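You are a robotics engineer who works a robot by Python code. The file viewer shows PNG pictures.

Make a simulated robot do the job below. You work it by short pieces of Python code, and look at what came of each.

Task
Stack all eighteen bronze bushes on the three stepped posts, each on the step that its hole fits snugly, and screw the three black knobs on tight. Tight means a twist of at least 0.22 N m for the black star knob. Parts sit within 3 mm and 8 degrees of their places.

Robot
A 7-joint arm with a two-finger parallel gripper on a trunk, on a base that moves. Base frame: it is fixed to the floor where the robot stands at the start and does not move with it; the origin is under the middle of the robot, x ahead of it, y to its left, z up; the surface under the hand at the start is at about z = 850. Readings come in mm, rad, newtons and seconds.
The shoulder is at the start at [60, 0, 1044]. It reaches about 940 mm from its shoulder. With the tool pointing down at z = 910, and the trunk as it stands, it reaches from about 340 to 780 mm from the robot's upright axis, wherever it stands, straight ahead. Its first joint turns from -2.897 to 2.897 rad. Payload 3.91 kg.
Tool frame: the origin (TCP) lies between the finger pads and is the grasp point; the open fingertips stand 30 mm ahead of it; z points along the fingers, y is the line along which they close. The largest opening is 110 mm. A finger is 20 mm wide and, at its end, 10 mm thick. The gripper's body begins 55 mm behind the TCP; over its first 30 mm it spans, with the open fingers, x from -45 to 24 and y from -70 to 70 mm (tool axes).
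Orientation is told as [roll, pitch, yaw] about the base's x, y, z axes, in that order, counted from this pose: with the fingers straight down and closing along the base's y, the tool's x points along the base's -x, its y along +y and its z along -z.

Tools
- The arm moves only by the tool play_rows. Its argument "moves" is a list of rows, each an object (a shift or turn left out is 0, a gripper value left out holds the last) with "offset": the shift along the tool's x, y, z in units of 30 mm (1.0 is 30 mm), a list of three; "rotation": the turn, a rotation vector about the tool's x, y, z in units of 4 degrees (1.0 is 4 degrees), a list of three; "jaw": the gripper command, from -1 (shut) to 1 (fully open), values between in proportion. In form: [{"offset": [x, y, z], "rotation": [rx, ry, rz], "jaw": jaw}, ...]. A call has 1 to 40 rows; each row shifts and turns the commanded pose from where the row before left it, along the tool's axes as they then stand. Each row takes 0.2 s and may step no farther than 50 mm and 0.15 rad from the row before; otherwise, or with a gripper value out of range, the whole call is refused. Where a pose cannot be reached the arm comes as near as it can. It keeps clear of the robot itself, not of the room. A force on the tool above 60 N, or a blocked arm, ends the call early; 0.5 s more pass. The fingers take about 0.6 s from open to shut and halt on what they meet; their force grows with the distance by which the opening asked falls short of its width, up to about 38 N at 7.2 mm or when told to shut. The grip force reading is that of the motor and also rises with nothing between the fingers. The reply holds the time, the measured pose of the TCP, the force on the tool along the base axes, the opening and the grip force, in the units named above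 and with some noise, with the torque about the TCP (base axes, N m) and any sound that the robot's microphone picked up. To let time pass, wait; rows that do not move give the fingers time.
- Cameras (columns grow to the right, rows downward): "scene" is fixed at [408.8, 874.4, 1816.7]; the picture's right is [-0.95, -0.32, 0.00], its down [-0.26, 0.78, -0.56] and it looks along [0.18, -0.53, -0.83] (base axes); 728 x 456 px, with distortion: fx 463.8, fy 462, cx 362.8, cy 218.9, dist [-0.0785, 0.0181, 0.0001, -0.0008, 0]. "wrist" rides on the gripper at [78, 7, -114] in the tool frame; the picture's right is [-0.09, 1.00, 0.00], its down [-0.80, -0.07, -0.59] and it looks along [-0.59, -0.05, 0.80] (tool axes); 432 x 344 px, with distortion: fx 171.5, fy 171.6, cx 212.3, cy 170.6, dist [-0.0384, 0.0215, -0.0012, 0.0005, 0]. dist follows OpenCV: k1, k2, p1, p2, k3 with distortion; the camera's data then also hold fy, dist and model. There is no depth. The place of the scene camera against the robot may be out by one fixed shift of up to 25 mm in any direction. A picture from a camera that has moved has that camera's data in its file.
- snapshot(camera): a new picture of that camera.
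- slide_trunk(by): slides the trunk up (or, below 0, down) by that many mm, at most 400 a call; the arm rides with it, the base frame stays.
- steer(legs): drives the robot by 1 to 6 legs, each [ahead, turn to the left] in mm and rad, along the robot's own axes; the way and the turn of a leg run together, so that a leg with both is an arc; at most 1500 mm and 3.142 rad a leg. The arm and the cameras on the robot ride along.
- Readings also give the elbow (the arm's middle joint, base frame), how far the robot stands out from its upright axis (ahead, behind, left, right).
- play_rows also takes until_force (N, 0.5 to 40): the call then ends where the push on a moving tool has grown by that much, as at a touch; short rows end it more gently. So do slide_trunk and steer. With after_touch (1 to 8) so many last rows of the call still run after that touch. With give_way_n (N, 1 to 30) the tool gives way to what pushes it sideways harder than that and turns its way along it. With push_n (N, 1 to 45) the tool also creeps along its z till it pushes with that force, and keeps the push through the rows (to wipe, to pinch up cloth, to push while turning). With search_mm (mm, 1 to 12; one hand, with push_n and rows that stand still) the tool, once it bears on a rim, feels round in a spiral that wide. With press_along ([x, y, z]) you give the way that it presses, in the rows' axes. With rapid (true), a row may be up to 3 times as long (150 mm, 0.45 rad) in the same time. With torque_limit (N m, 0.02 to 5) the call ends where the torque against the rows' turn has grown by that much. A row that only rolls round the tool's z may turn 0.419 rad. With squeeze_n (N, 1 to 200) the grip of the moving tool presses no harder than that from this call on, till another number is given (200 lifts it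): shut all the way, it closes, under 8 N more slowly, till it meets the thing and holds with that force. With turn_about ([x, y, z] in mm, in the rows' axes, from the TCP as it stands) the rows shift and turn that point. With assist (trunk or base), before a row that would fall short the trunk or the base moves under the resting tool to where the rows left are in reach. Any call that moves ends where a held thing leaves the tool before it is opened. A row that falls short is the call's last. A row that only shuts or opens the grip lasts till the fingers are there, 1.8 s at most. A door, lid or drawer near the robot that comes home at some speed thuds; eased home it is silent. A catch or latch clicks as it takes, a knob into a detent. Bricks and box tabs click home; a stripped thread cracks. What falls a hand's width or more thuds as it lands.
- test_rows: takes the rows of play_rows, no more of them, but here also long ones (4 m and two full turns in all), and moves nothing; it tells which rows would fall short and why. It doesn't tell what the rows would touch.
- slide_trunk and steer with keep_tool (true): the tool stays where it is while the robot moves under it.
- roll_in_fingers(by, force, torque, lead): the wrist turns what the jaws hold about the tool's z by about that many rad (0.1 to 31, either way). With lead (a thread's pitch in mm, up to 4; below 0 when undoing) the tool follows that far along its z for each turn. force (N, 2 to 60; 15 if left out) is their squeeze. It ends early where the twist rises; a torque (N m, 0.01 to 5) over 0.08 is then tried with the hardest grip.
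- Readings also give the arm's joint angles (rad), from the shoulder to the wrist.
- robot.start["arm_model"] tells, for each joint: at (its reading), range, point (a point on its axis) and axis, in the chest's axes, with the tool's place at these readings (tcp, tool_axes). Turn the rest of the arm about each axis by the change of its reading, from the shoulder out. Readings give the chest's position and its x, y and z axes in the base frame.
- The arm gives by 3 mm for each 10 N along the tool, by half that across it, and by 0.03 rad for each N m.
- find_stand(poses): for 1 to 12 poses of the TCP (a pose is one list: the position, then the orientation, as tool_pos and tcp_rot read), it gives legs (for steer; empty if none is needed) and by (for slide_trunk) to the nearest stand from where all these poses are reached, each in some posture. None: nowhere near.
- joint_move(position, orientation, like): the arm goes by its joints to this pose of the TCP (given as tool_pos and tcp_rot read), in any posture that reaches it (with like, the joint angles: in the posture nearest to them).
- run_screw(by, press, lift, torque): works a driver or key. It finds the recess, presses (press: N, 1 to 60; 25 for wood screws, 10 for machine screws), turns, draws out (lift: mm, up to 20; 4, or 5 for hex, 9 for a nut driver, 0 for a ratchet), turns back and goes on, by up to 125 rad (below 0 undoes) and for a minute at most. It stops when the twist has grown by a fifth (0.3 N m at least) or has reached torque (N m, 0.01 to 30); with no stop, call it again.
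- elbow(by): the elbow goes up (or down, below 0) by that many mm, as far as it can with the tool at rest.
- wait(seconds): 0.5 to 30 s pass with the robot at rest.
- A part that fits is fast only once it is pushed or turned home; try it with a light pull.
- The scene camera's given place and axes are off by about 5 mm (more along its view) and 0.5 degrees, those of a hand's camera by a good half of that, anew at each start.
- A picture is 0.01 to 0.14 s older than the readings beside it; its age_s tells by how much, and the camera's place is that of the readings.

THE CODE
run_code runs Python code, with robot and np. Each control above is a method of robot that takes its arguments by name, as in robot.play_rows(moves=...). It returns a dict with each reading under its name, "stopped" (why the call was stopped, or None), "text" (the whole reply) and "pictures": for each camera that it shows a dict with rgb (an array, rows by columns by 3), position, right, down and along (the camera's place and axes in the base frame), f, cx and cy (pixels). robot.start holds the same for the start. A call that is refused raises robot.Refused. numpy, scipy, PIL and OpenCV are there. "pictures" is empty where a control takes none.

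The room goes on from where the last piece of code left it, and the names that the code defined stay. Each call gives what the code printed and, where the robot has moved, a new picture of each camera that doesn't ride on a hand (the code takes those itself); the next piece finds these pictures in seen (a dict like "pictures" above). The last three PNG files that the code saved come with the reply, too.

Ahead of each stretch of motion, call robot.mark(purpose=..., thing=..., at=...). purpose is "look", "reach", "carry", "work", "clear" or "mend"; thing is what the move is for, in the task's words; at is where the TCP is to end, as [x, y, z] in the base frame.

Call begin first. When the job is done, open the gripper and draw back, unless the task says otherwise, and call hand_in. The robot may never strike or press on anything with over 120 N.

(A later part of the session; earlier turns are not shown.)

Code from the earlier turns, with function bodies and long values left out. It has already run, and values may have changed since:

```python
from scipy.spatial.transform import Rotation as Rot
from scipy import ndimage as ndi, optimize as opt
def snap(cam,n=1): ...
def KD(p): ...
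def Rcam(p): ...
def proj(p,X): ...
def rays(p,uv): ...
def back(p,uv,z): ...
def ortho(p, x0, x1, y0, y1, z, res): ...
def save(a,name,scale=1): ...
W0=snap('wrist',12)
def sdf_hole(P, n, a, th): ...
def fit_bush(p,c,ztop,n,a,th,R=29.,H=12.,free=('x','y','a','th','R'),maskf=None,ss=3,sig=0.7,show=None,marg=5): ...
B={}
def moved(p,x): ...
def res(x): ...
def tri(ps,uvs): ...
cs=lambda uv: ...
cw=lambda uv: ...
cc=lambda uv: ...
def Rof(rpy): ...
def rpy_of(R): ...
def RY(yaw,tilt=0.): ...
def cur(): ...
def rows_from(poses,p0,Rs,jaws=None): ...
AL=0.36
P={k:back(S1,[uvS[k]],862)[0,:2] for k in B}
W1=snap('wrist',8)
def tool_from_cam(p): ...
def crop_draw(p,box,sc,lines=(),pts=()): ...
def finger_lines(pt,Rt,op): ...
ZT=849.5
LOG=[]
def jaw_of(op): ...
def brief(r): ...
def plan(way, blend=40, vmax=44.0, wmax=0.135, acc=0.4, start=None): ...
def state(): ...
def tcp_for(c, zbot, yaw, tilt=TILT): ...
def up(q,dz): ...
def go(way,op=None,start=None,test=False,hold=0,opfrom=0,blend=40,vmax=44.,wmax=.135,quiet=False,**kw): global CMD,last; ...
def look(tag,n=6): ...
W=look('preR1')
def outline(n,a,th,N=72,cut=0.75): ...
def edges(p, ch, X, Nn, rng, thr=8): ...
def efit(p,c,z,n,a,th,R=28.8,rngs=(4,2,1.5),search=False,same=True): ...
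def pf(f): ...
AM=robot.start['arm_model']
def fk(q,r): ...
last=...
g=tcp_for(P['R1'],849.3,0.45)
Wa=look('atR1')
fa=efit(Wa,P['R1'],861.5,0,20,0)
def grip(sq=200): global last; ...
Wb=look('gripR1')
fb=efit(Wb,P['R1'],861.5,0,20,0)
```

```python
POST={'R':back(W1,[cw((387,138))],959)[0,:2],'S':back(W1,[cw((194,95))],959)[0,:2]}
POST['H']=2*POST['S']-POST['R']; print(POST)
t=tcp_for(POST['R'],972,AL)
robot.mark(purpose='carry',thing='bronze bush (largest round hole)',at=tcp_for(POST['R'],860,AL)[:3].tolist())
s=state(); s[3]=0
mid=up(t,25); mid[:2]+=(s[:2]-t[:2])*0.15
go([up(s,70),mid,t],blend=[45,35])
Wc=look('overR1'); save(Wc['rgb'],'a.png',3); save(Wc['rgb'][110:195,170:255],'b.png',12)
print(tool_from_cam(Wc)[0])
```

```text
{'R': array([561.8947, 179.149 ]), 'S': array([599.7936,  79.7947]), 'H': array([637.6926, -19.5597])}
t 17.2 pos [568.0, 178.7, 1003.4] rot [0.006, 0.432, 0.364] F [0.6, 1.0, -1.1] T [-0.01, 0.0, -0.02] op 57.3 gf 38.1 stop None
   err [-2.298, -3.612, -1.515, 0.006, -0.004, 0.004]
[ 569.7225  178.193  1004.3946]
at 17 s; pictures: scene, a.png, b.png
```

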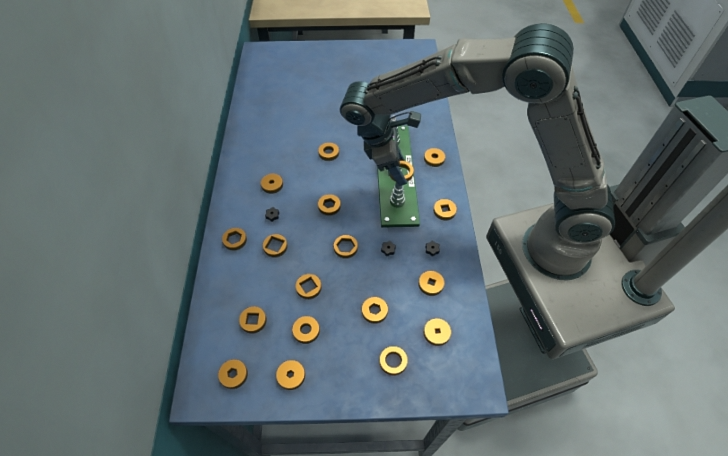

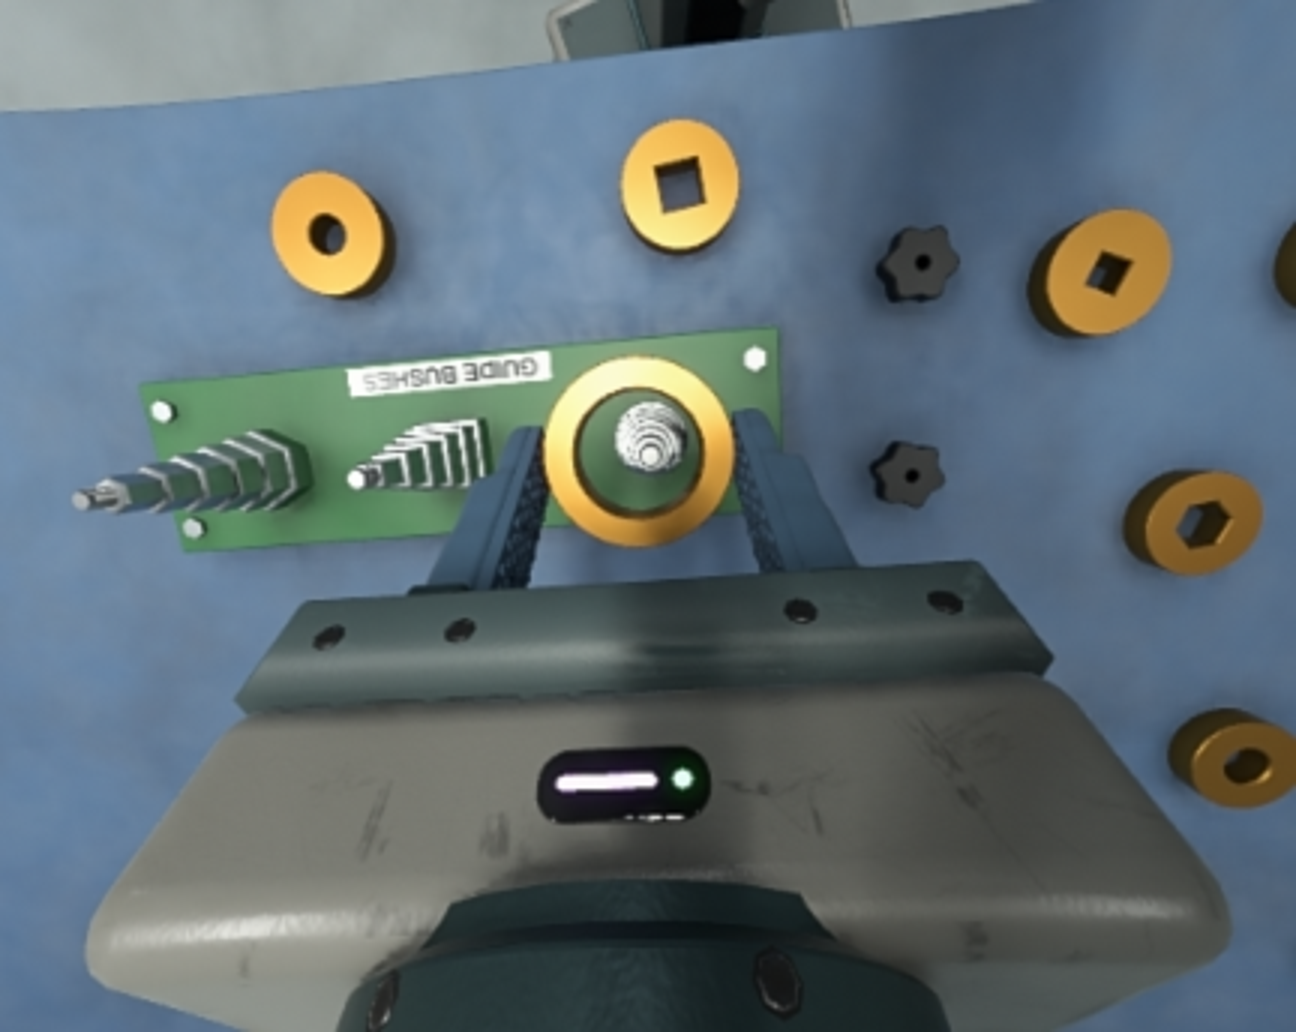

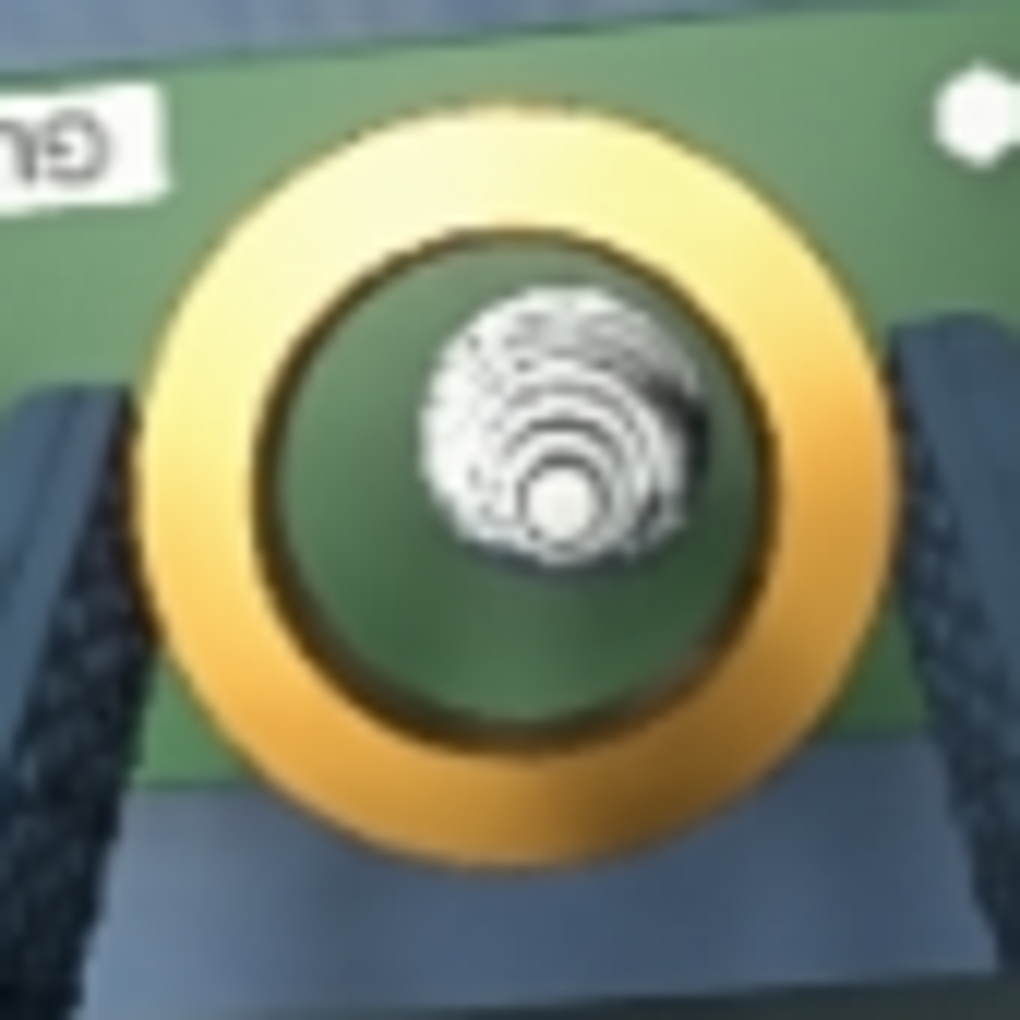

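```python
def T4(q):
    T=np.eye(4); T[:3,:3]=Rof(q[3:]); T[:3,3]=q[:3]; return T
def Q6(T): return np.r_[T[:3,3],rpy_of(T[:3,:3])]
T=T4(np.array([551.5,348.7,1223.3,0,0,0.6292]))
for st,cm,r in LOG:
    T=T@np.linalg.inv(T4(st))@T4(cm); print(Q6(T),np.r_[r['tool_pos'],r['tcp_rot']]-Q6(T))
print(rpy_of(tool_from_cam(Wc)[1]))
ZP=859.5
cn=back(Wc,cw([(778,327),(139,382),(184,551)]),ZP); print(cn, np.linalg.norm(cn[0]-cn[1]),np.linalg.norm(cn[2]-cn[1]))
print(back(Wc,cw([(755,358),(162,411),(194,528)]),ZP+4))
print('label',back(Wc,cw([(348,370),(550,351),(552,378),(350,397)]),ZP))
print('tips',back(Wc,cw([(651,455),(357,478),(81,499)]),959))
o=ortho(Wc,470,730,-110,280,ZP,0.35); save(np.hstack([o,np.repeat((128+2*(o[...,1]-o[...,2]))[...,None],3,2)]),'a.png')
```

```text
[553.139  656.1342 926.8853  -0.0013   0.4371   0.4507] [ 0.061  -0.2342 -0.1853 -0.0027 -0.0001 -0.0007]
[552.0743 659.0927 882.1027   0.0007   0.4365   0.4507] [ 0.5257  1.5073 -0.6027 -0.0027  0.0005 -0.0007]
[ 569.5097  180.8952 1004.4377    0.0028    0.436     0.3607] [-1.5097 -2.1952 -1.0377  0.0032 -0.004   0.0033]
[0.0066 0.4331 0.367 ]
[[ 489.1281  225.6225  859.5   ]
 [ 612.3303 -102.5967  859.5   ]
 [ 703.5351  -68.4608  859.5   ]] 350.5804126878424 97.38358650643293
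[[507.6808 218.5738 863.5   ]
 [623.5035 -84.899  863.5   ]
 [685.5109 -60.5615 863.5   ]]
label [[573.126   10.6999 859.5   ]
 [533.5375 114.7054 859.5   ]
 [546.6617 119.1899 859.5   ]
 [586.9862  14.2485 859.5   ]]
tips [[562.1072 179.4333 959.    ]
 [600.2327  78.9822 959.    ]
 [638.4943 -21.8429 959.    ]]
at 17 s; pictures: a.png
```

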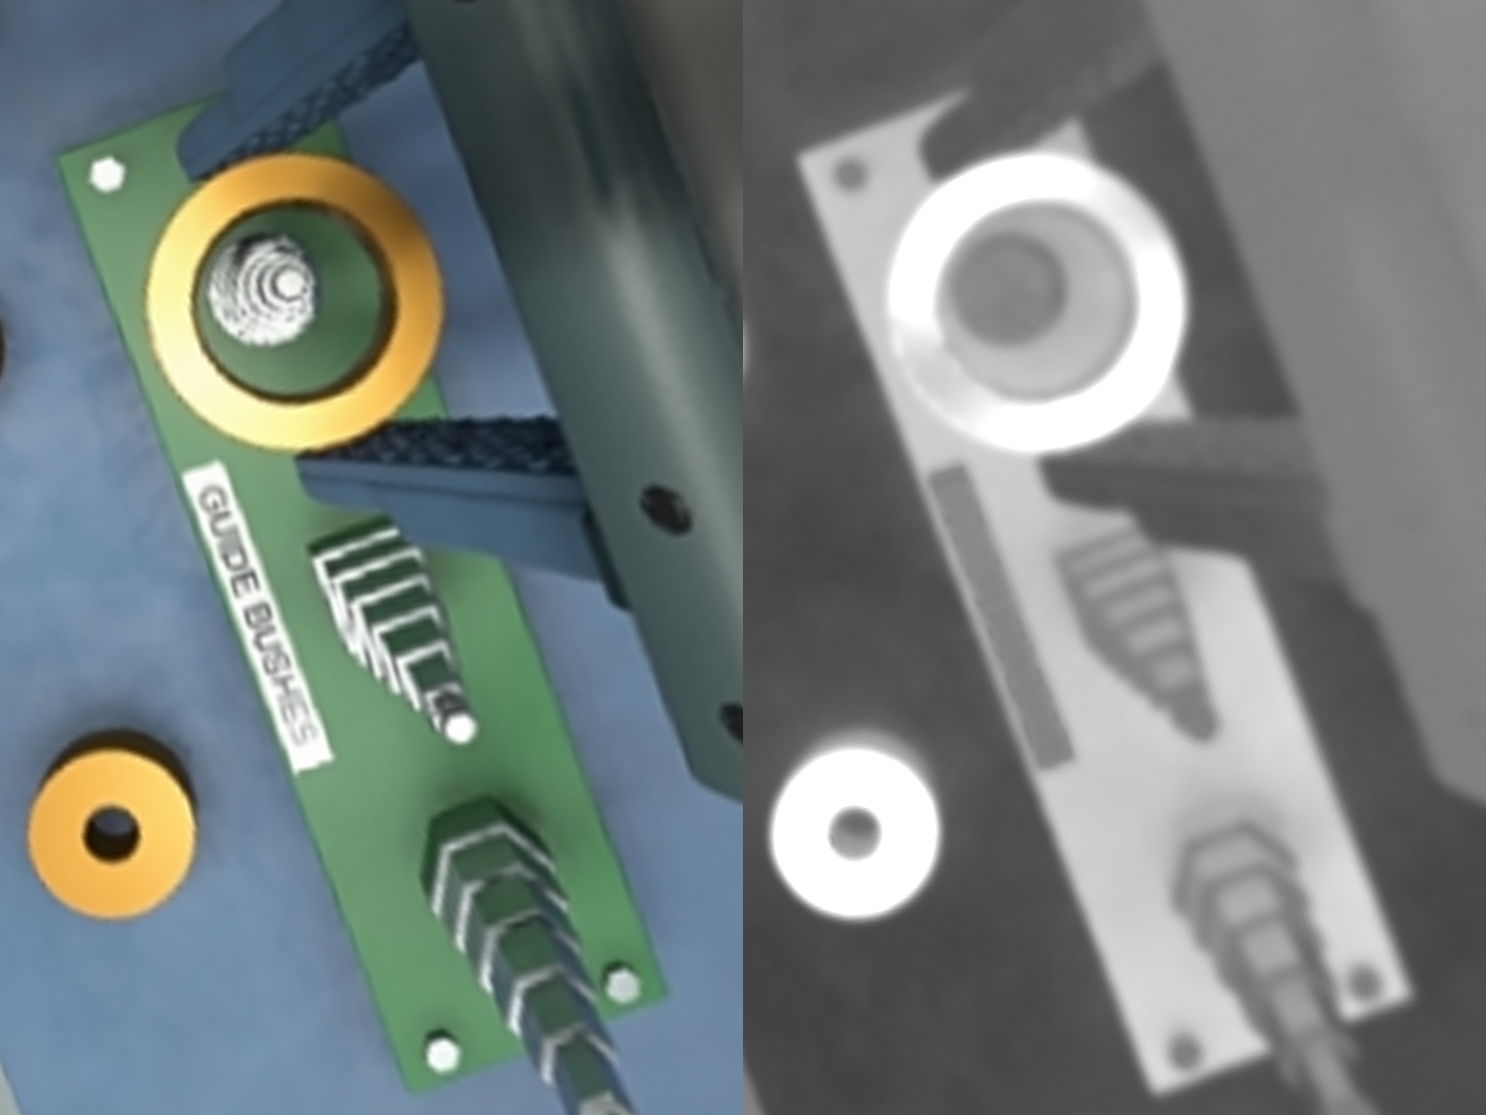

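```python
CH=Q6(T)
PL=dict(c=np.array([596.3,78.6]),al=0.359,hw=48.6,hl=175.,z=859.5)
def plate_edges(p,pl,rng,sides=(0,1,2,3)):
    im=p['rgb']; ch=ndi.spline_filter(im[...,1]*1.0-im[...,2],3); rr=im[...,0]*1.0-im[...,1]
    U=np.array([np.cos(pl['al']),np.sin(pl['al']),0]); V=np.array([-U[1],U[0],0]); C=np.r_[pl['c'],pl['z']]
    E=[];Sd=[]
    for i,(nn,tt,d,l) in enumerate([(U,V,pl['hw'],pl['hl']),(-U,V,pl['hw'],pl['hl']),(V,U,pl['hl'],pl['hw']),(-V,U,pl['hl'],pl['hw'])]):
        if i not in sides or (p['position']-C)@nn>d+3: continue
        s=np.arange(-l+5,l-4,2. if i<2 else 1.); X=C+nn*d+s[:,None]*tt; Nn=np.tile(nn,(len(s),1))
        e,ok=edges(p,ch,X,Nn,rng,thr=4)
        t=proj(p,X+tt)-proj(p,X); m=np.c_[t[:,1],-t[:,0]]; m/=np.linalg.norm(m,axis=1)[:,None]; m*=np.sign((m*(proj(p,X+nn)-proj(p,X))).sum(1))[:,None]
        f=lambda A,k:ndi.map_coordinates(A,(e+k*m).T[::-1],order=1,mode='nearest')
        gb=im[...,1]*1.0-im[...,2]
        ok&=(f(gb,-2.5)>14)&(f(gb,-4)>16)&(f(gb,3)<-12)&(f(rr,-3)<-12)&(f(rr,3)<0)&(f(im[...,1],3)>0.7*f(im[...,1],-3))
        ok=ndi.binary_erosion(ok,iterations=2)
        E.append(e[ok]); Sd.append(np.full(ok.sum(),i))
    return np.concatenate(E),np.concatenate(Sd)
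def plate_res(p,pl,E,Sd):
    X=back(p,E,pl['z'])[:,:2]-pl['c']; U=np.array([np.cos(pl['al']),np.sin(pl['al'])]); V=np.array([-U[1],U[0]])
    return np.choose(Sd,[X@U-pl['hw'],-X@U-pl['hw'],X@V-pl['hl'],-X@V-pl['hl']])
def rot_about(p,x,piv):
    # shift and turn the camera about a pivot
    Rr=Rot.from_rotvec(x[3:6]).as_matrix(); q=dict(p); q['position']=piv+Rr@(p['position']-piv)+x[:3]
    q['right'],q['down'],q['along']=(Rr@Rcam(p)).T; return q
for rng in (3,1.5):
    E,Sd=plate_edges(Wc,PL,rng)
    for sg in (1e-5,0.005):
        fn=lambda x:np.r_[plate_res(moved(Wc,np.r_[0,0,0,x[5:7],0]),dict(c=x[:2],al=x[2],hw=x[3],hl=x[4],z=PL['z']),E,Sd),x[5:7]/sg*.4]
        r=opt.least_squares(fn,np.r_[PL['c'],PL['al'],PL['hw'],PL['hl'],0,0],x_scale=[1,1,.01,1,1,.01,.01]); print(r.x,np.std(r.fun),np.bincount(Sd))
        if sg<1e-4: x=r.x
    PL.update(c=x[:2],al=x[2],hw=x[3],hl=x[4])
def toplate(X): 
    U=np.array([np.cos(PL['al']),np.sin(PL['al'])]); V=np.array([-U[1],U[0]]); X=np.asarray(X)[...,:2]-PL['c']; return np.stack([X@U,X@V],-1)
for z in (959,963): print(toplate(back(Wc,cw([(651,455),(357,478),(81,499)]),z)))
print(toplate(back(Wc,[(np.array((565,428))+.5)/12-.5+[170,110]],874)))
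for k in ['R5','S4','S5','H4']:
    b=B[k]; f=efit(Wc,P[k],861.5,int(b['n']),b['a'],b['th']); print(k,pf(f),(f['c']-P[k]).round(1))
f=efit(Wc,POST['R']+[0,-3],Wc['position'][2]-156.4,0,20,0); print(pf(f),f['z'],proj(Wc,[*f['c'],f['z']]),proj(Wb,[*fb['c'],fb['z']]))
print(proj(Wc,Wc['position']-[0,0,100]))
```

```text
[596.233   78.3378   0.3641  48.5949 175.9878  -0.      -0.    ] 0.11187776986230095 [ 79 107  37  26]
[596.5519  78.2003   0.364   48.6165 176.0615  -0.0002  -0.001 ] 0.11154533750280436 [ 79 107  37  26]
[596.2293  78.3447   0.364   48.5962 175.9802  -0.      -0.    ] 0.10942630063751892 [ 80 108  38  27]
[596.3392  78.3107   0.364   48.6027 176.0019  -0.      -0.0003] 0.10938153790153311 [ 80 108  38  27]
[[   4.1072  106.6131]
 [   3.968    -0.8297]
 [   3.8228 -108.6705]]
[[   3.7421  106.6663]
 [   3.6059    1.5967]
 [   3.464  -103.8622]]
[[  2.4904 106.1281]]
R5 c 509.22 -10.52 R 28.93 a 9.73 th 0.00 mad 0.082 n 120/72 [ 1.3 -3.9]
S4 c 439.53 157.11 R 28.86 a 10.90 th 28.43 mad 0.093 n 120/72 [ 0.1 -2.4]
S5 c 419.93 373.75 R 28.77 a 8.16 th 86.31 mad 0.121 n 120/72 [-0.4 -0.5]
H4 c 522.35 479.91 R 28.99 a 12.15 th 29.16 mad 0.175 n 75/60 [0.2 0.4]
c 560.91 175.04 R 28.77 a 20.11 th 0.00 mad 0.077 n 120/72 983.7000000000002 [212.2391 151.2093] [212.2933 151.2405]
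[217.7821 135.1928]
at 17 s; pictures: none, as the robot has not moved
```

```python
def fromplate(uv):
    U=np.array([np.cos(PL['al']),np.sin(PL['al'])]); V=np.array([-U[1],U[0]]); return PL['c']+uv[0]*U+uv[1]*V
def foot_fit(p,c,n,a,th,z,mode):
    im=p['rgb']*1.0; ch=ndi.spline_filter({0:im[...,2]-im[...,1],1:im[...,2],2:(im[...,2]+im[...,0])/2-im[...,1]}[mode],3)
    x=np.r_[c,a,th]; z3=lambda A,zz:np.c_[A,np.full(len(A),zz)]
    for rng in (2.5,1.5,1.2):
        Po,No=outline(n,x[2],x[3]); e,ok=edges(p,ch,z3(Po+x[:2],z),z3(No,0),rng,thr=3 if mode!=1 else 40); X=back(p,e[ok],z)[:,:2]
        r=opt.least_squares(lambda y:np.r_[sdf_hole(X-y[:2],n,y[2],y[3]),(y[3]-th)*1e-3],x,loss='cauchy',f_scale=.3,x_scale=[1,1,1,.05]); x=r.x
    return x,ok.sum(),np.median(np.abs(r.fun))
for mode in (0,1,2):
    x,n_,m_=foot_fit(Wc,fromplate([3,106.3]),0,19.5,0,873,mode); print(toplate(x[:2]),x[2],n_,m_)
def post_lines(c,n,a0,th,h=14.,zp=ZP,tip=None):
    L=[]
    for i in range(6):
        a=a0-2.5*i; N=n if n else 36; t=th+np.pi/N+np.arange(N+1)*2*np.pi/N; r=a/np.cos(np.pi/N)
        for z in ([zp,zp+h] if i==0 else [zp+h*(i+1)]): L.append(np.c_[c[0]+r*np.cos(t),c[1]+r*np.sin(t),np.full(N+1,z)])
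    if tip: t=np.linspace(0,2*np.pi,25); L.append(np.c_[c[0]+4*np.cos(t),c[1]+4*np.sin(t),np.full(25,tip)])
    return L
L=post_lines(fromplate([3.5,0]),4,17.7,PL['al'],h=14.5,tip=961.5)+post_lines(fromplate([3.5,-106.3]),6,19.5,PL['al']+np.pi/2,h=14.5,tip=961.5)
save(np.vstack([crop_draw(Wc,(20,132,170,178),10),crop_draw(Wc,(20,132,170,178),10,L)]),'a.png')
```

```text
[  3.8625 105.9155] 19.229110092235164 60 0.12344143247615591
[  2.3029 105.3444] 17.439702829794026 60 0.2898110024322129
[  3.9159 105.8239] 18.97796419750077 72 0.1499967160815423
at 17 s; pictures: a.png
```

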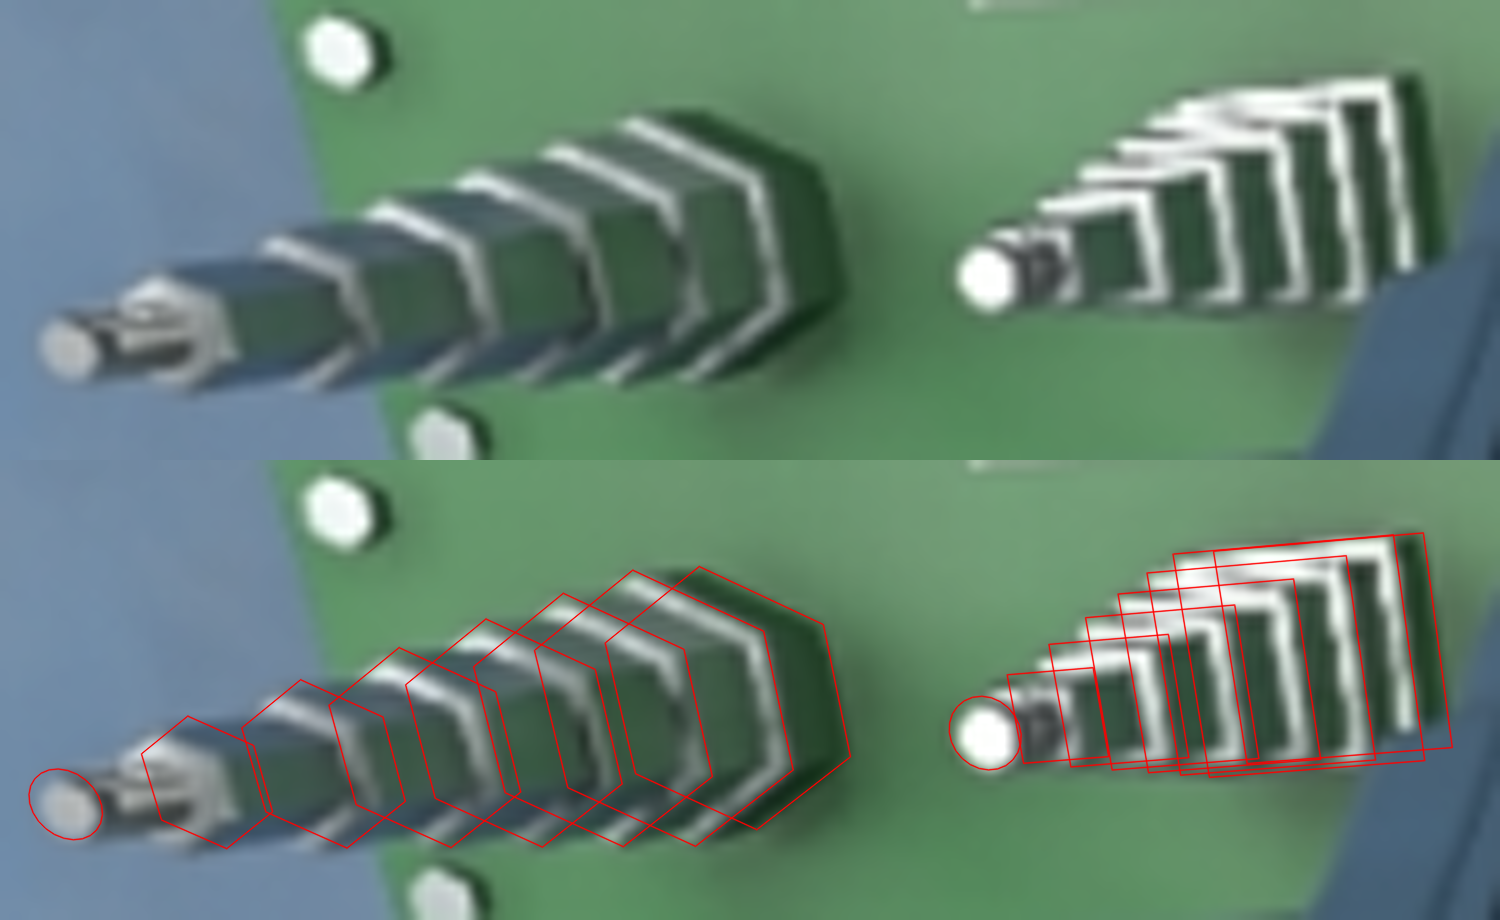

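```python
POST={'R':fromplate([3.95,106.0]),'S':fromplate([3.95,0]),'H':fromplate([3.95,-106.0])}
PTH={'R':0,'S':PL['al'],'H':PL['al']+np.pi/2}
RB=28.77; HB=15.
def hole_a(k): return (18.1 if k[0]=='S' else 19.9)-2.5*(int(k[1])-1)
NN={'R':0,'S':4,'H':6}
def locate(p,verbose=True,x0=None):
    piv=np.r_[p['position'][:2],PL['z']]; x=np.zeros(6) if x0 is None else np.array(x0,float)
    for rng in (4,2,1.5):
        E,Sd=plate_edges(rot_about(p,x,piv),PL,rng)
        fn=lambda y:np.r_[plate_res(rot_about(p,y,piv),PL,E,Sd),y[:3]/2.0*0.25,y[3:]/0.002*0.25]
        r=opt.least_squares(fn,x,x_scale=[1,1,1,.005,.005,.005],loss='soft_l1',f_scale=.4); x=r.x
    if verbose: print('  loc',x[:3].round(2),x[3:].round(4),np.bincount(Sd,minlength=4),'sd %.2f'%np.std(r.fun[:-6]))
    q=rot_about(p,x,piv); q['corr']=x; q['cnt']=np.bincount(Sd,minlength=4); return q
def wrap(a,per): return (a+per/2)%per-per/2
def held(q,k,hc):
    # hc: the bush's top centre in camera axes
    X=q['position']+Rcam(q)@hc; n=NN[k[0]]
    f=efit(q,X[:2],X[2],n,hole_a(k),PTH[k[0]],R=RB,search=True)
    X=q['position']+(np.r_[f['c'],f['z']]-q['position'])*RB/f['R']
    return X,f
def mv(way,**kw):
    global CH
    r=go(way,start=CH,**kw); CH=CMD.copy() if r['stopped'] is None else state(); return r
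def measure(k,tag):
    p=look(tag+k,4); q=locate(p); X,f=held(q,k,HC); n=NN[k[0]]
    d=POST[k[0]]-X[:2]; dth=wrap(PTH[k[0]]-f['th'],2*np.pi/n) if n else 0.; hgt=X[2]-HB-PL['z']
    print('  ',tag,pf(f),'| off',d.round(2),'dth %.2f'%np.degrees(dth),'underside above plate %.1f'%hgt,'in cam',(Rcam(q).T@(X-q['position'])).round(2))
    return dict(q=q,X=X,d=d,dth=dth,h=hgt,f=f)
def corrected(m,dz,gain=1.):
    t=CH.copy(); c,s=np.cos(m['dth']),np.sin(m['dth']); arm=np.array([np.cos(t[5]),np.sin(t[5])])*9.3
    t[:2]+=gain*m['d']+np.array([[c,-s],[s,c]])@arm-arm; t[5]+=m['dth']; t[2]+=dz; return t
HC=Rcam(Wc).T@(np.r_[f['c'],f['z']]-Wc['position'])
m=measure('R1','over')
t=corrected(m,15+5-m['h']); w1=t.copy(); w1[2]=CH[2]-20
mv([w1,t],vmax=25,blend=15,hold=1)
m2=measure('R1','near'); save(m2['q']['rgb'],'a.png',3); save(m2['q']['rgb'][110:195,170:255],'b.png',12)
```

```text
loc [-0.01  0.   -0.16] [-0.0003 -0.0009  0.    ] [ 80 108  38  26] sd 0.12
   over c 560.79 175.07 R 28.79 a 20.09 th 0.00 mad 0.077 n 120/72 | off [1.4  3.74] dth 0.00 underside above plate 109.2 in cam [ -0.06 -17.64 156.01]
t 18.7 pos [571.6, 183.4, 914.2] rot [0.006, 0.432, 0.364] F [-0.1, 0.0, -2.5] T [-0.02, -0.03, 0.01] op 57.3 gf 37.9 stop None
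   err [0.686, -1.232, -1.064, 0.003, -0.004, 0.003]
  loc [-0.03 -1.88  0.7 ] [0.0002 0.0016 0.0005] [116  85  58   0] sd 0.09
   near c 562.29 179.47 R 28.83 a 20.05 th -0.00 mad 0.059 n 120/72 | off [-0.08 -0.67] dth 0.00 underside above plate 21.5 in cam [ -0.05 -17.54 155.82]
at 19 s; pictures: scene, a.png, b.png
```

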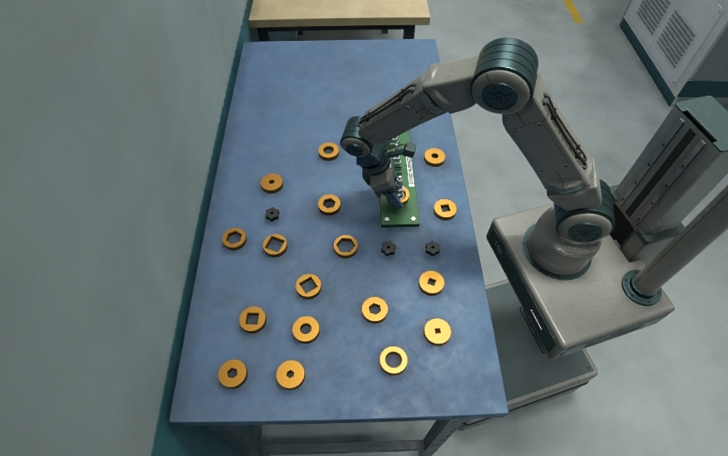

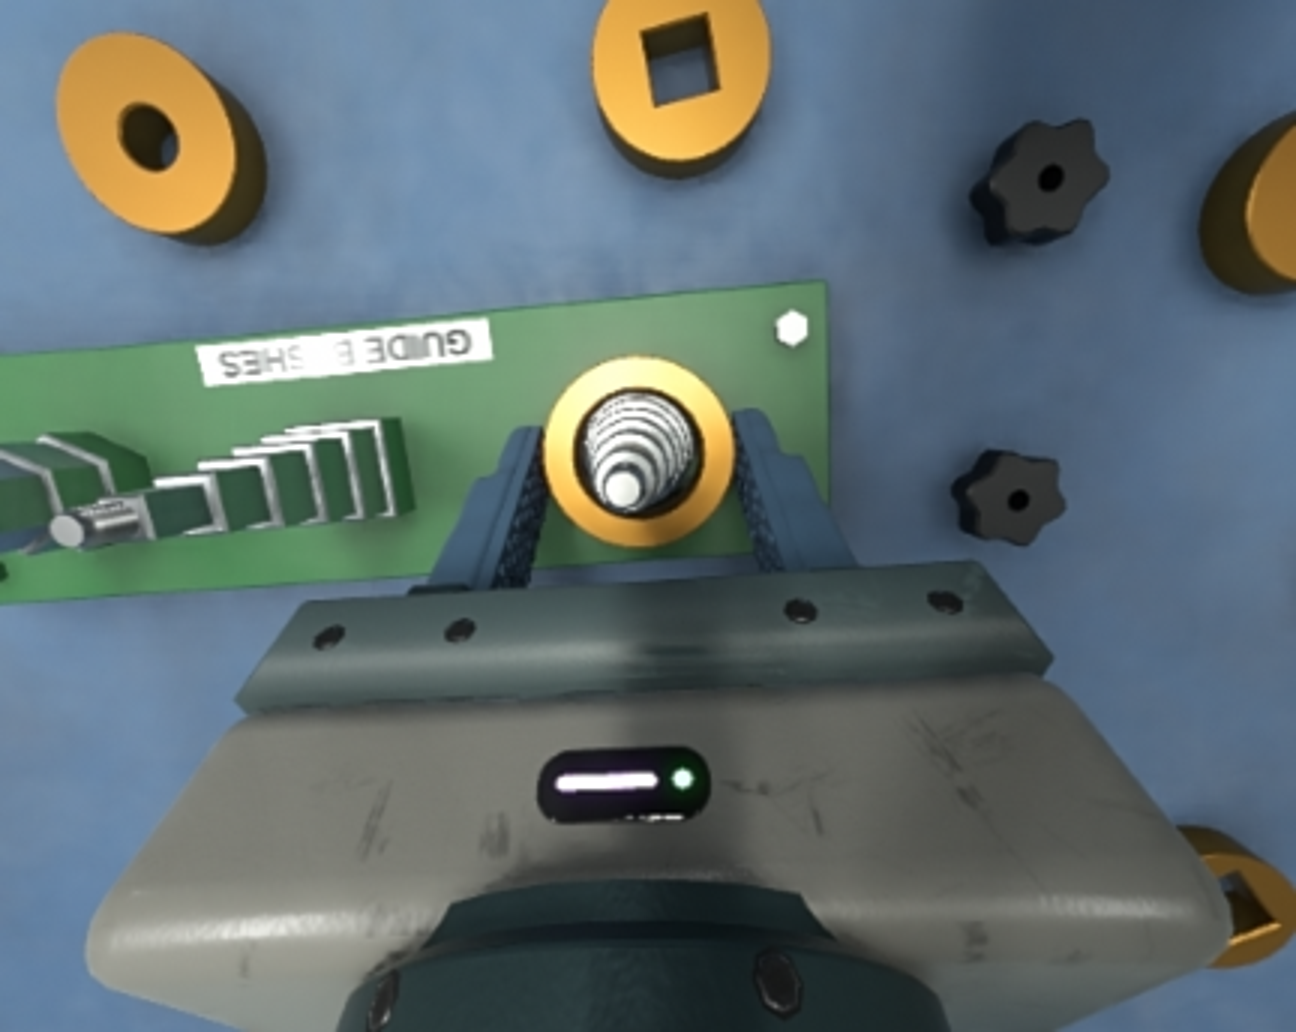

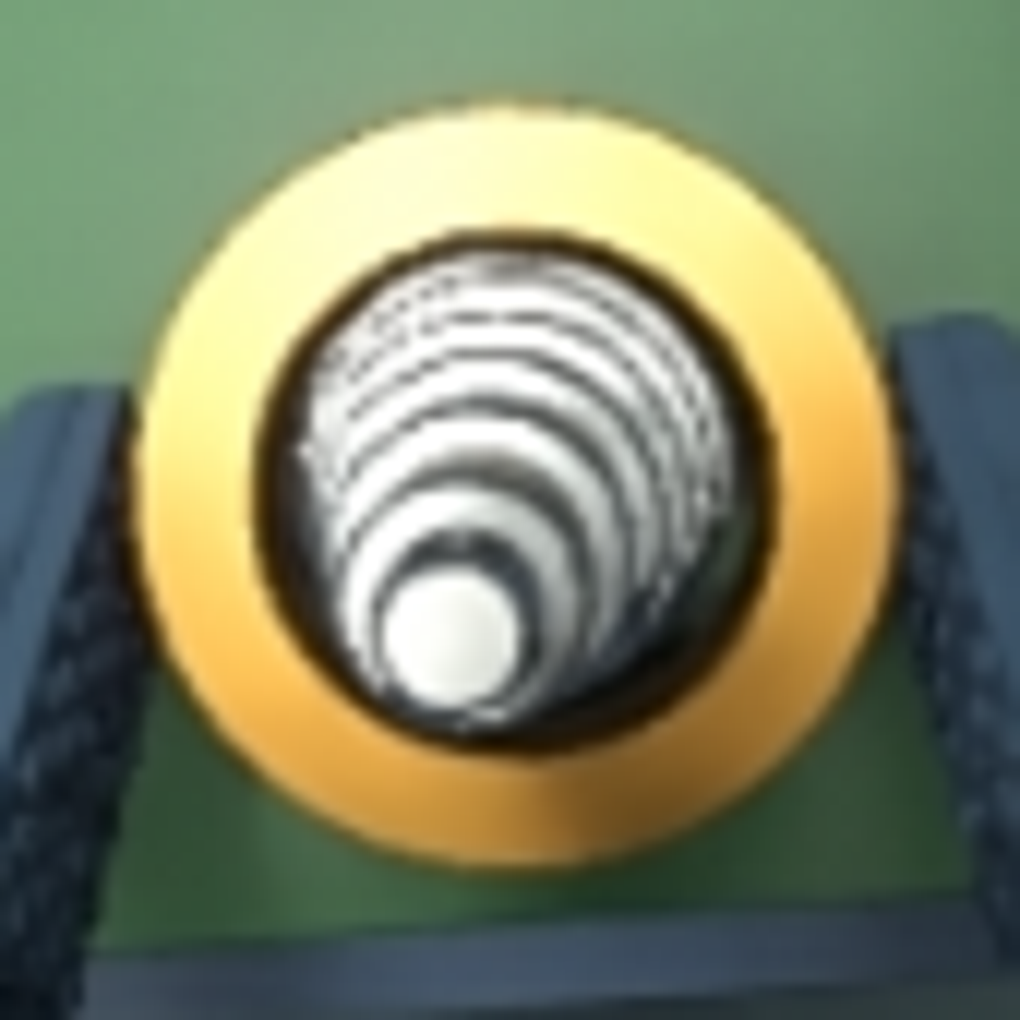

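```python
c12=lambda uv:(np.array(uv)+.5)/12-.5+[170,110]
qa,qb=m['q'],m2['q']
print('R tip',tri([qa,qb],[c12((558,503)),c12((453,633))]),POST['R'])
print('S tip',tri([qa,qb],[(np.array((987,277))+.5)/10-.5+[20,132],cw((66,530))]),POST['S'])
for q in (qa,qb):
    print(back(q,[c12((558,503)) if q is qa else c12((453,633))],961.3)[0,:2]-POST['R'])
    for k in ['R5','S4']:
        b=B[k]; f=efit(q,P[k]+[.5,-3],861.5,int(b['n']),b['a'],b['th']); print(k,pf(f),'z by size',q['position'][2]-(q['position'][2]-861.5)*RB/f['R'])
for ww in (W0,W1):
  for z,sc in ((859.5,1),(855.5,1.0143)):
    pl=dict(PL); pl.update(z=z,hw=PL['hw']*sc,hl=PL['hl']*sc,c=Wc['position'][:2]+(PL['c']-Wc['position'][:2])*sc)
    cs_={0:[(1043,248),(1044,349),(665,407),(699,481)],1:[(538,71),(530,220),(50,121)]}[0 if ww is W0 else 1]
    X=back(ww,cw(cs_),z); print(z,np.linalg.norm(X[0]-X[1])/2,np.linalg.norm(X[1]-X[-1])/2,pl['hw'],pl['hl'])
save(qb['rgb'][120:200,0:150],'a.png',10)
```

```text
R tip (array([561.8485, 178.8641, 964.3641]), [array([0.07, 0.06]), array([-0.14, -0.12])]) [562.1786 178.8044]
S tip (array([599.2565,  81.0854, 963.4485]), [array([0.02, 0.09]), array([-0.06, -0.17])]) [599.9205  79.7511]
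[-0.0834  0.0246]
R5 c 509.25 -10.42 R 28.95 a 9.69 th -0.00 mad 0.090 n 120/72 z by size 863.2537890536366
S4 c 439.63 157.12 R 28.86 a 10.86 th 28.42 mad 0.097 n 120/72 z by size 862.3903405781189
[0.2174 0.0987]
R5 c 509.18 -11.15 R 28.89 a 9.90 th -0.00 mad 0.093 n 120/72 z by size 862.2787276067072
S4 c 439.35 156.88 R 28.80 a 11.06 th 28.40 mad 0.063 n 81/72 z by size 861.7047143569727
859.5 47.57256649029741 174.7046807672211 48.59619494995139 175.98024026649645
855.5 47.97141424959571 176.16940246721876 49.291120537735694 178.49675770230735
859.5 47.41290026063952 175.38036440497848 48.59619494995139 175.98024026649645
855.5 47.81074293117143 176.85198483212324 49.291120537735694 178.49675770230735
at 19 s; pictures: a.png
```

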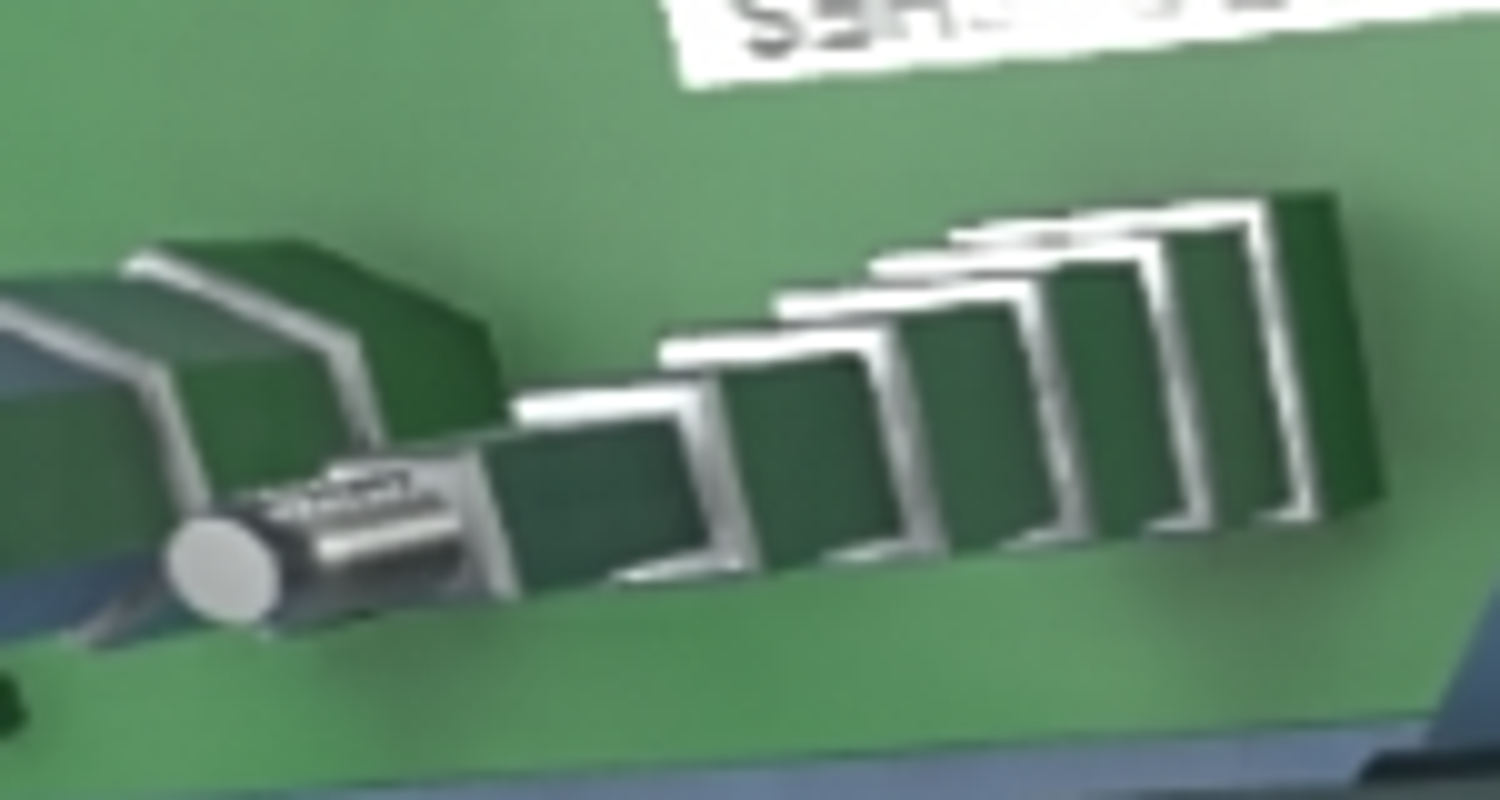

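```python
t=corrected(m2,-m2['h']-3); w1=t.copy(); w1[2]=CH[2]-2; z0=CH[2]
mv([w1,t],vmax=2.0,blend=1,until_force=4)
print(last['text'][:200]); print('travel',z0-last['tool_pos'][2])
m3=measure('R1','seat'); save(m3['q']['rgb'],'a.png',3)
```

```text
t 20.4 pos [570.7, 184.7, 909.7] rot [0.006, 0.432, 0.364] F [-0.7, -0.2, -2.3] T [0.02, -0.04, -0.01] op 57.3 gf 38.4 stop stopped in row 6: the force on the tool changed by as much as was asked; the commanded pose now lies on the row's line, as far along as the tool got
   err [-0.132, 0.734, 18.947, 0.003, -0.004, 0.003]
time: 20.4
tool_pos: [570.7, 184.7, 909.7]
tcp_rot: [0.006, 0.432, 0.364]
contact_force: [-0.7, -0.2, -2.3]
ft_torque: [0.02, -0.04, -0.01]
opening: 57.3
gripper_force: 38.4
joint angles: [0.489, 0.59
travel 5.563512903155242
  loc [ 0.56 -0.64  0.31] [ 0.0014 -0.0043  0.001 ] [102  82  68   0] sd 0.09
   seat c 562.12 178.75 R 28.85 a 20.07 th -0.00 mad 0.060 n 120/72 | off [0.11 0.05] dth 0.00 underside above plate 15.0 in cam [ -0.06 -17.52 155.73]
at 20 s; pictures: scene, a.png
```

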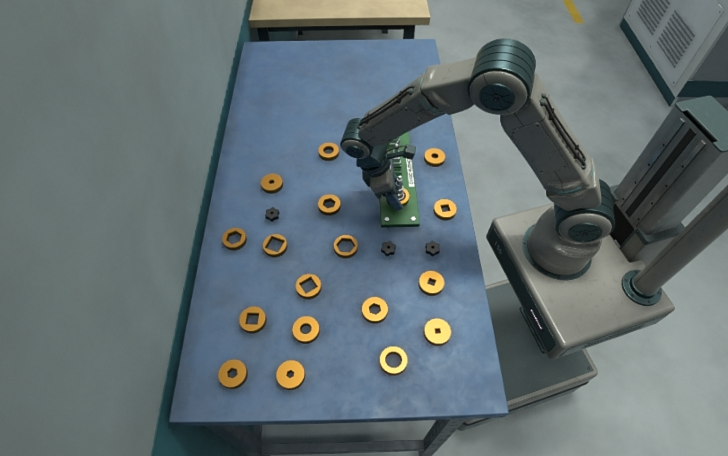

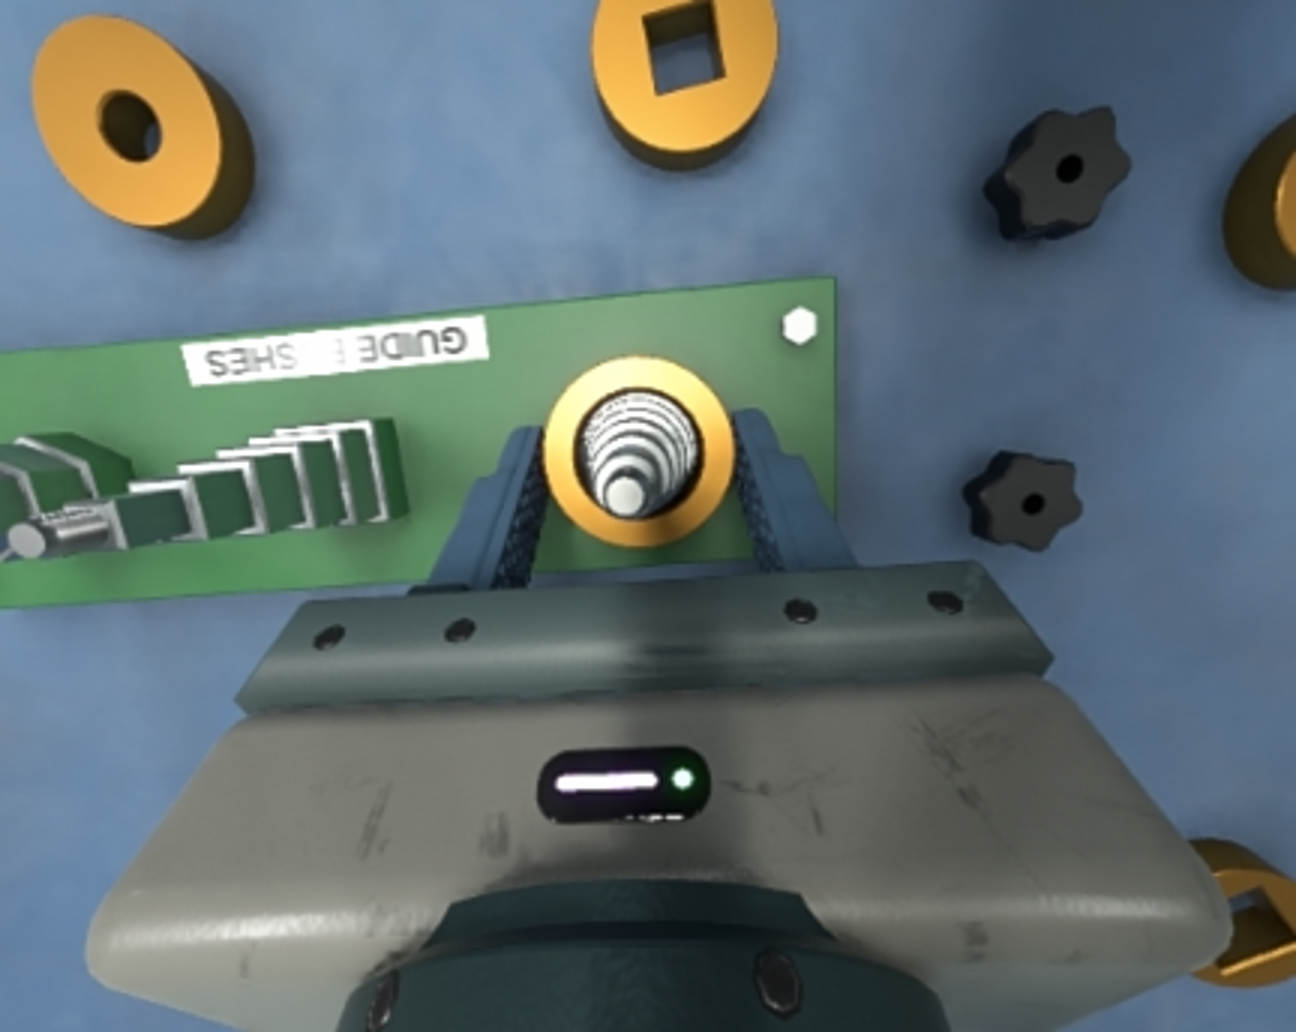

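```python
def down_in_tool(): return (Rof(CH[3:]).T@[0,0,-1.]).tolist()
CH=t.copy(); CH[2]=z0-6.3
last=robot.play_rows(moves=[{}]*6,push_n=5,press_along=down_in_tool()); print(last['text'])
m3=measure('R1','seat'); save(m3['q']['rgb'][110:195,170:255],'b.png',12)
```

```text
time: 22.0
tool_pos: [569.8, 182.8, 900.5]
tcp_rot: [0.006, 0.434, 0.364]
contact_force: [0.6, -0.4, -2.5]
mean force: [0.33, -0.07, -2.1]
ft_torque: [0.03, -0.03, 0.0]
opening: 57.3
gripper_force: 38.1
joint angles: [0.49, 0.607, -0.152, 1.864, -0.068, 1.086, -0.323]
elbow: [399.4, 229.9, 1334.0]
joints allow a turn about the tool's z of: [4.363, -3.665]
trunk travel left (down, up): [-489.0, 121.0]
robot x, y, heading: [106.2, 165.9, 0.629]
stands out: [532.0, 259.0, 258.0, 340.0]
chest position: [107.2, 166.5, 1043.6]
chest axes: [[0.8085, 0.5884, -0.0002], [-0.5884, 0.8085, 0.0001], [0.0002, 0.0, 1.0]]
  loc [-0.83 -2.58  0.64] [-0.0001 -0.0008  0.0001] [35 77 71  0] sd 0.06
   seat c 562.22 178.58 R 28.84 a 20.11 th 0.00 mad 0.076 n 120/64 | off [-0.    0.22] dth 0.00 underside above plate 6.6 in cam [ -0.05 -17.55 155.77]
at 22 s; pictures: scene, b.png
```

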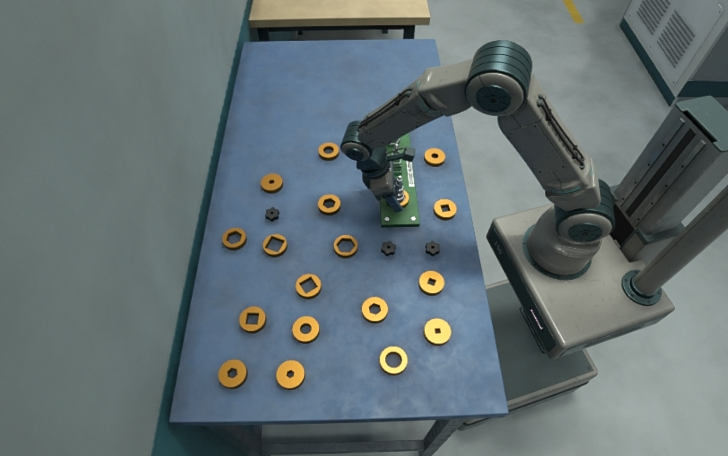

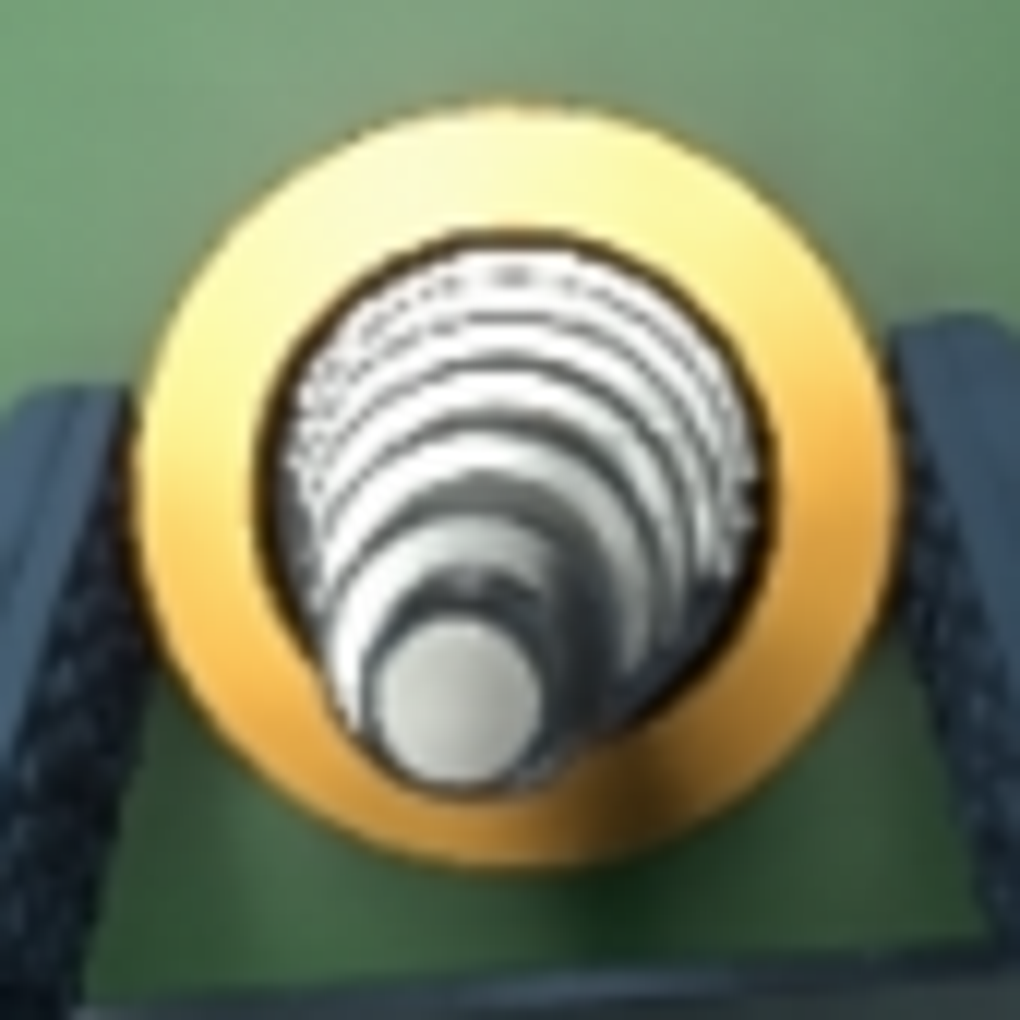

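```python
CH[2]-=8.5; z0=CH[2]; t=up(CH,-11)
mv([t],vmax=2.0,until_force=5)
m4=measure('R1','seat'); save(m4['q']['rgb'][110:195,170:255],'b.png',12)
```

```text
t 23.7 pos [569.5, 182.3, 895.1] rot [0.008, 0.434, 0.364] F [-0.9, 0.1, -1.2] T [-0.01, -0.01, 0.01] op 57.3 gf 37.9 stop stopped in row 6: the force on the tool changed by as much as was asked; the commanded pose now lies on the row's line, as far along as the tool got
   err [-1.332, -1.666, 5.636, 0.005, -0.002, 0.003]
  loc [ 0.58 -0.56 -0.62] [ 0.0001 -0.0006  0.001 ] [ 0 74 73  0] sd 0.07
   seat c 561.92 178.65 R 28.85 a 20.18 th 0.00 mad 0.072 n 120/58 | off [0.31 0.15] dth 0.00 underside above plate 0.7 in cam [ -0.04 -17.52 155.72]
at 24 s; pictures: scene, b.png
```

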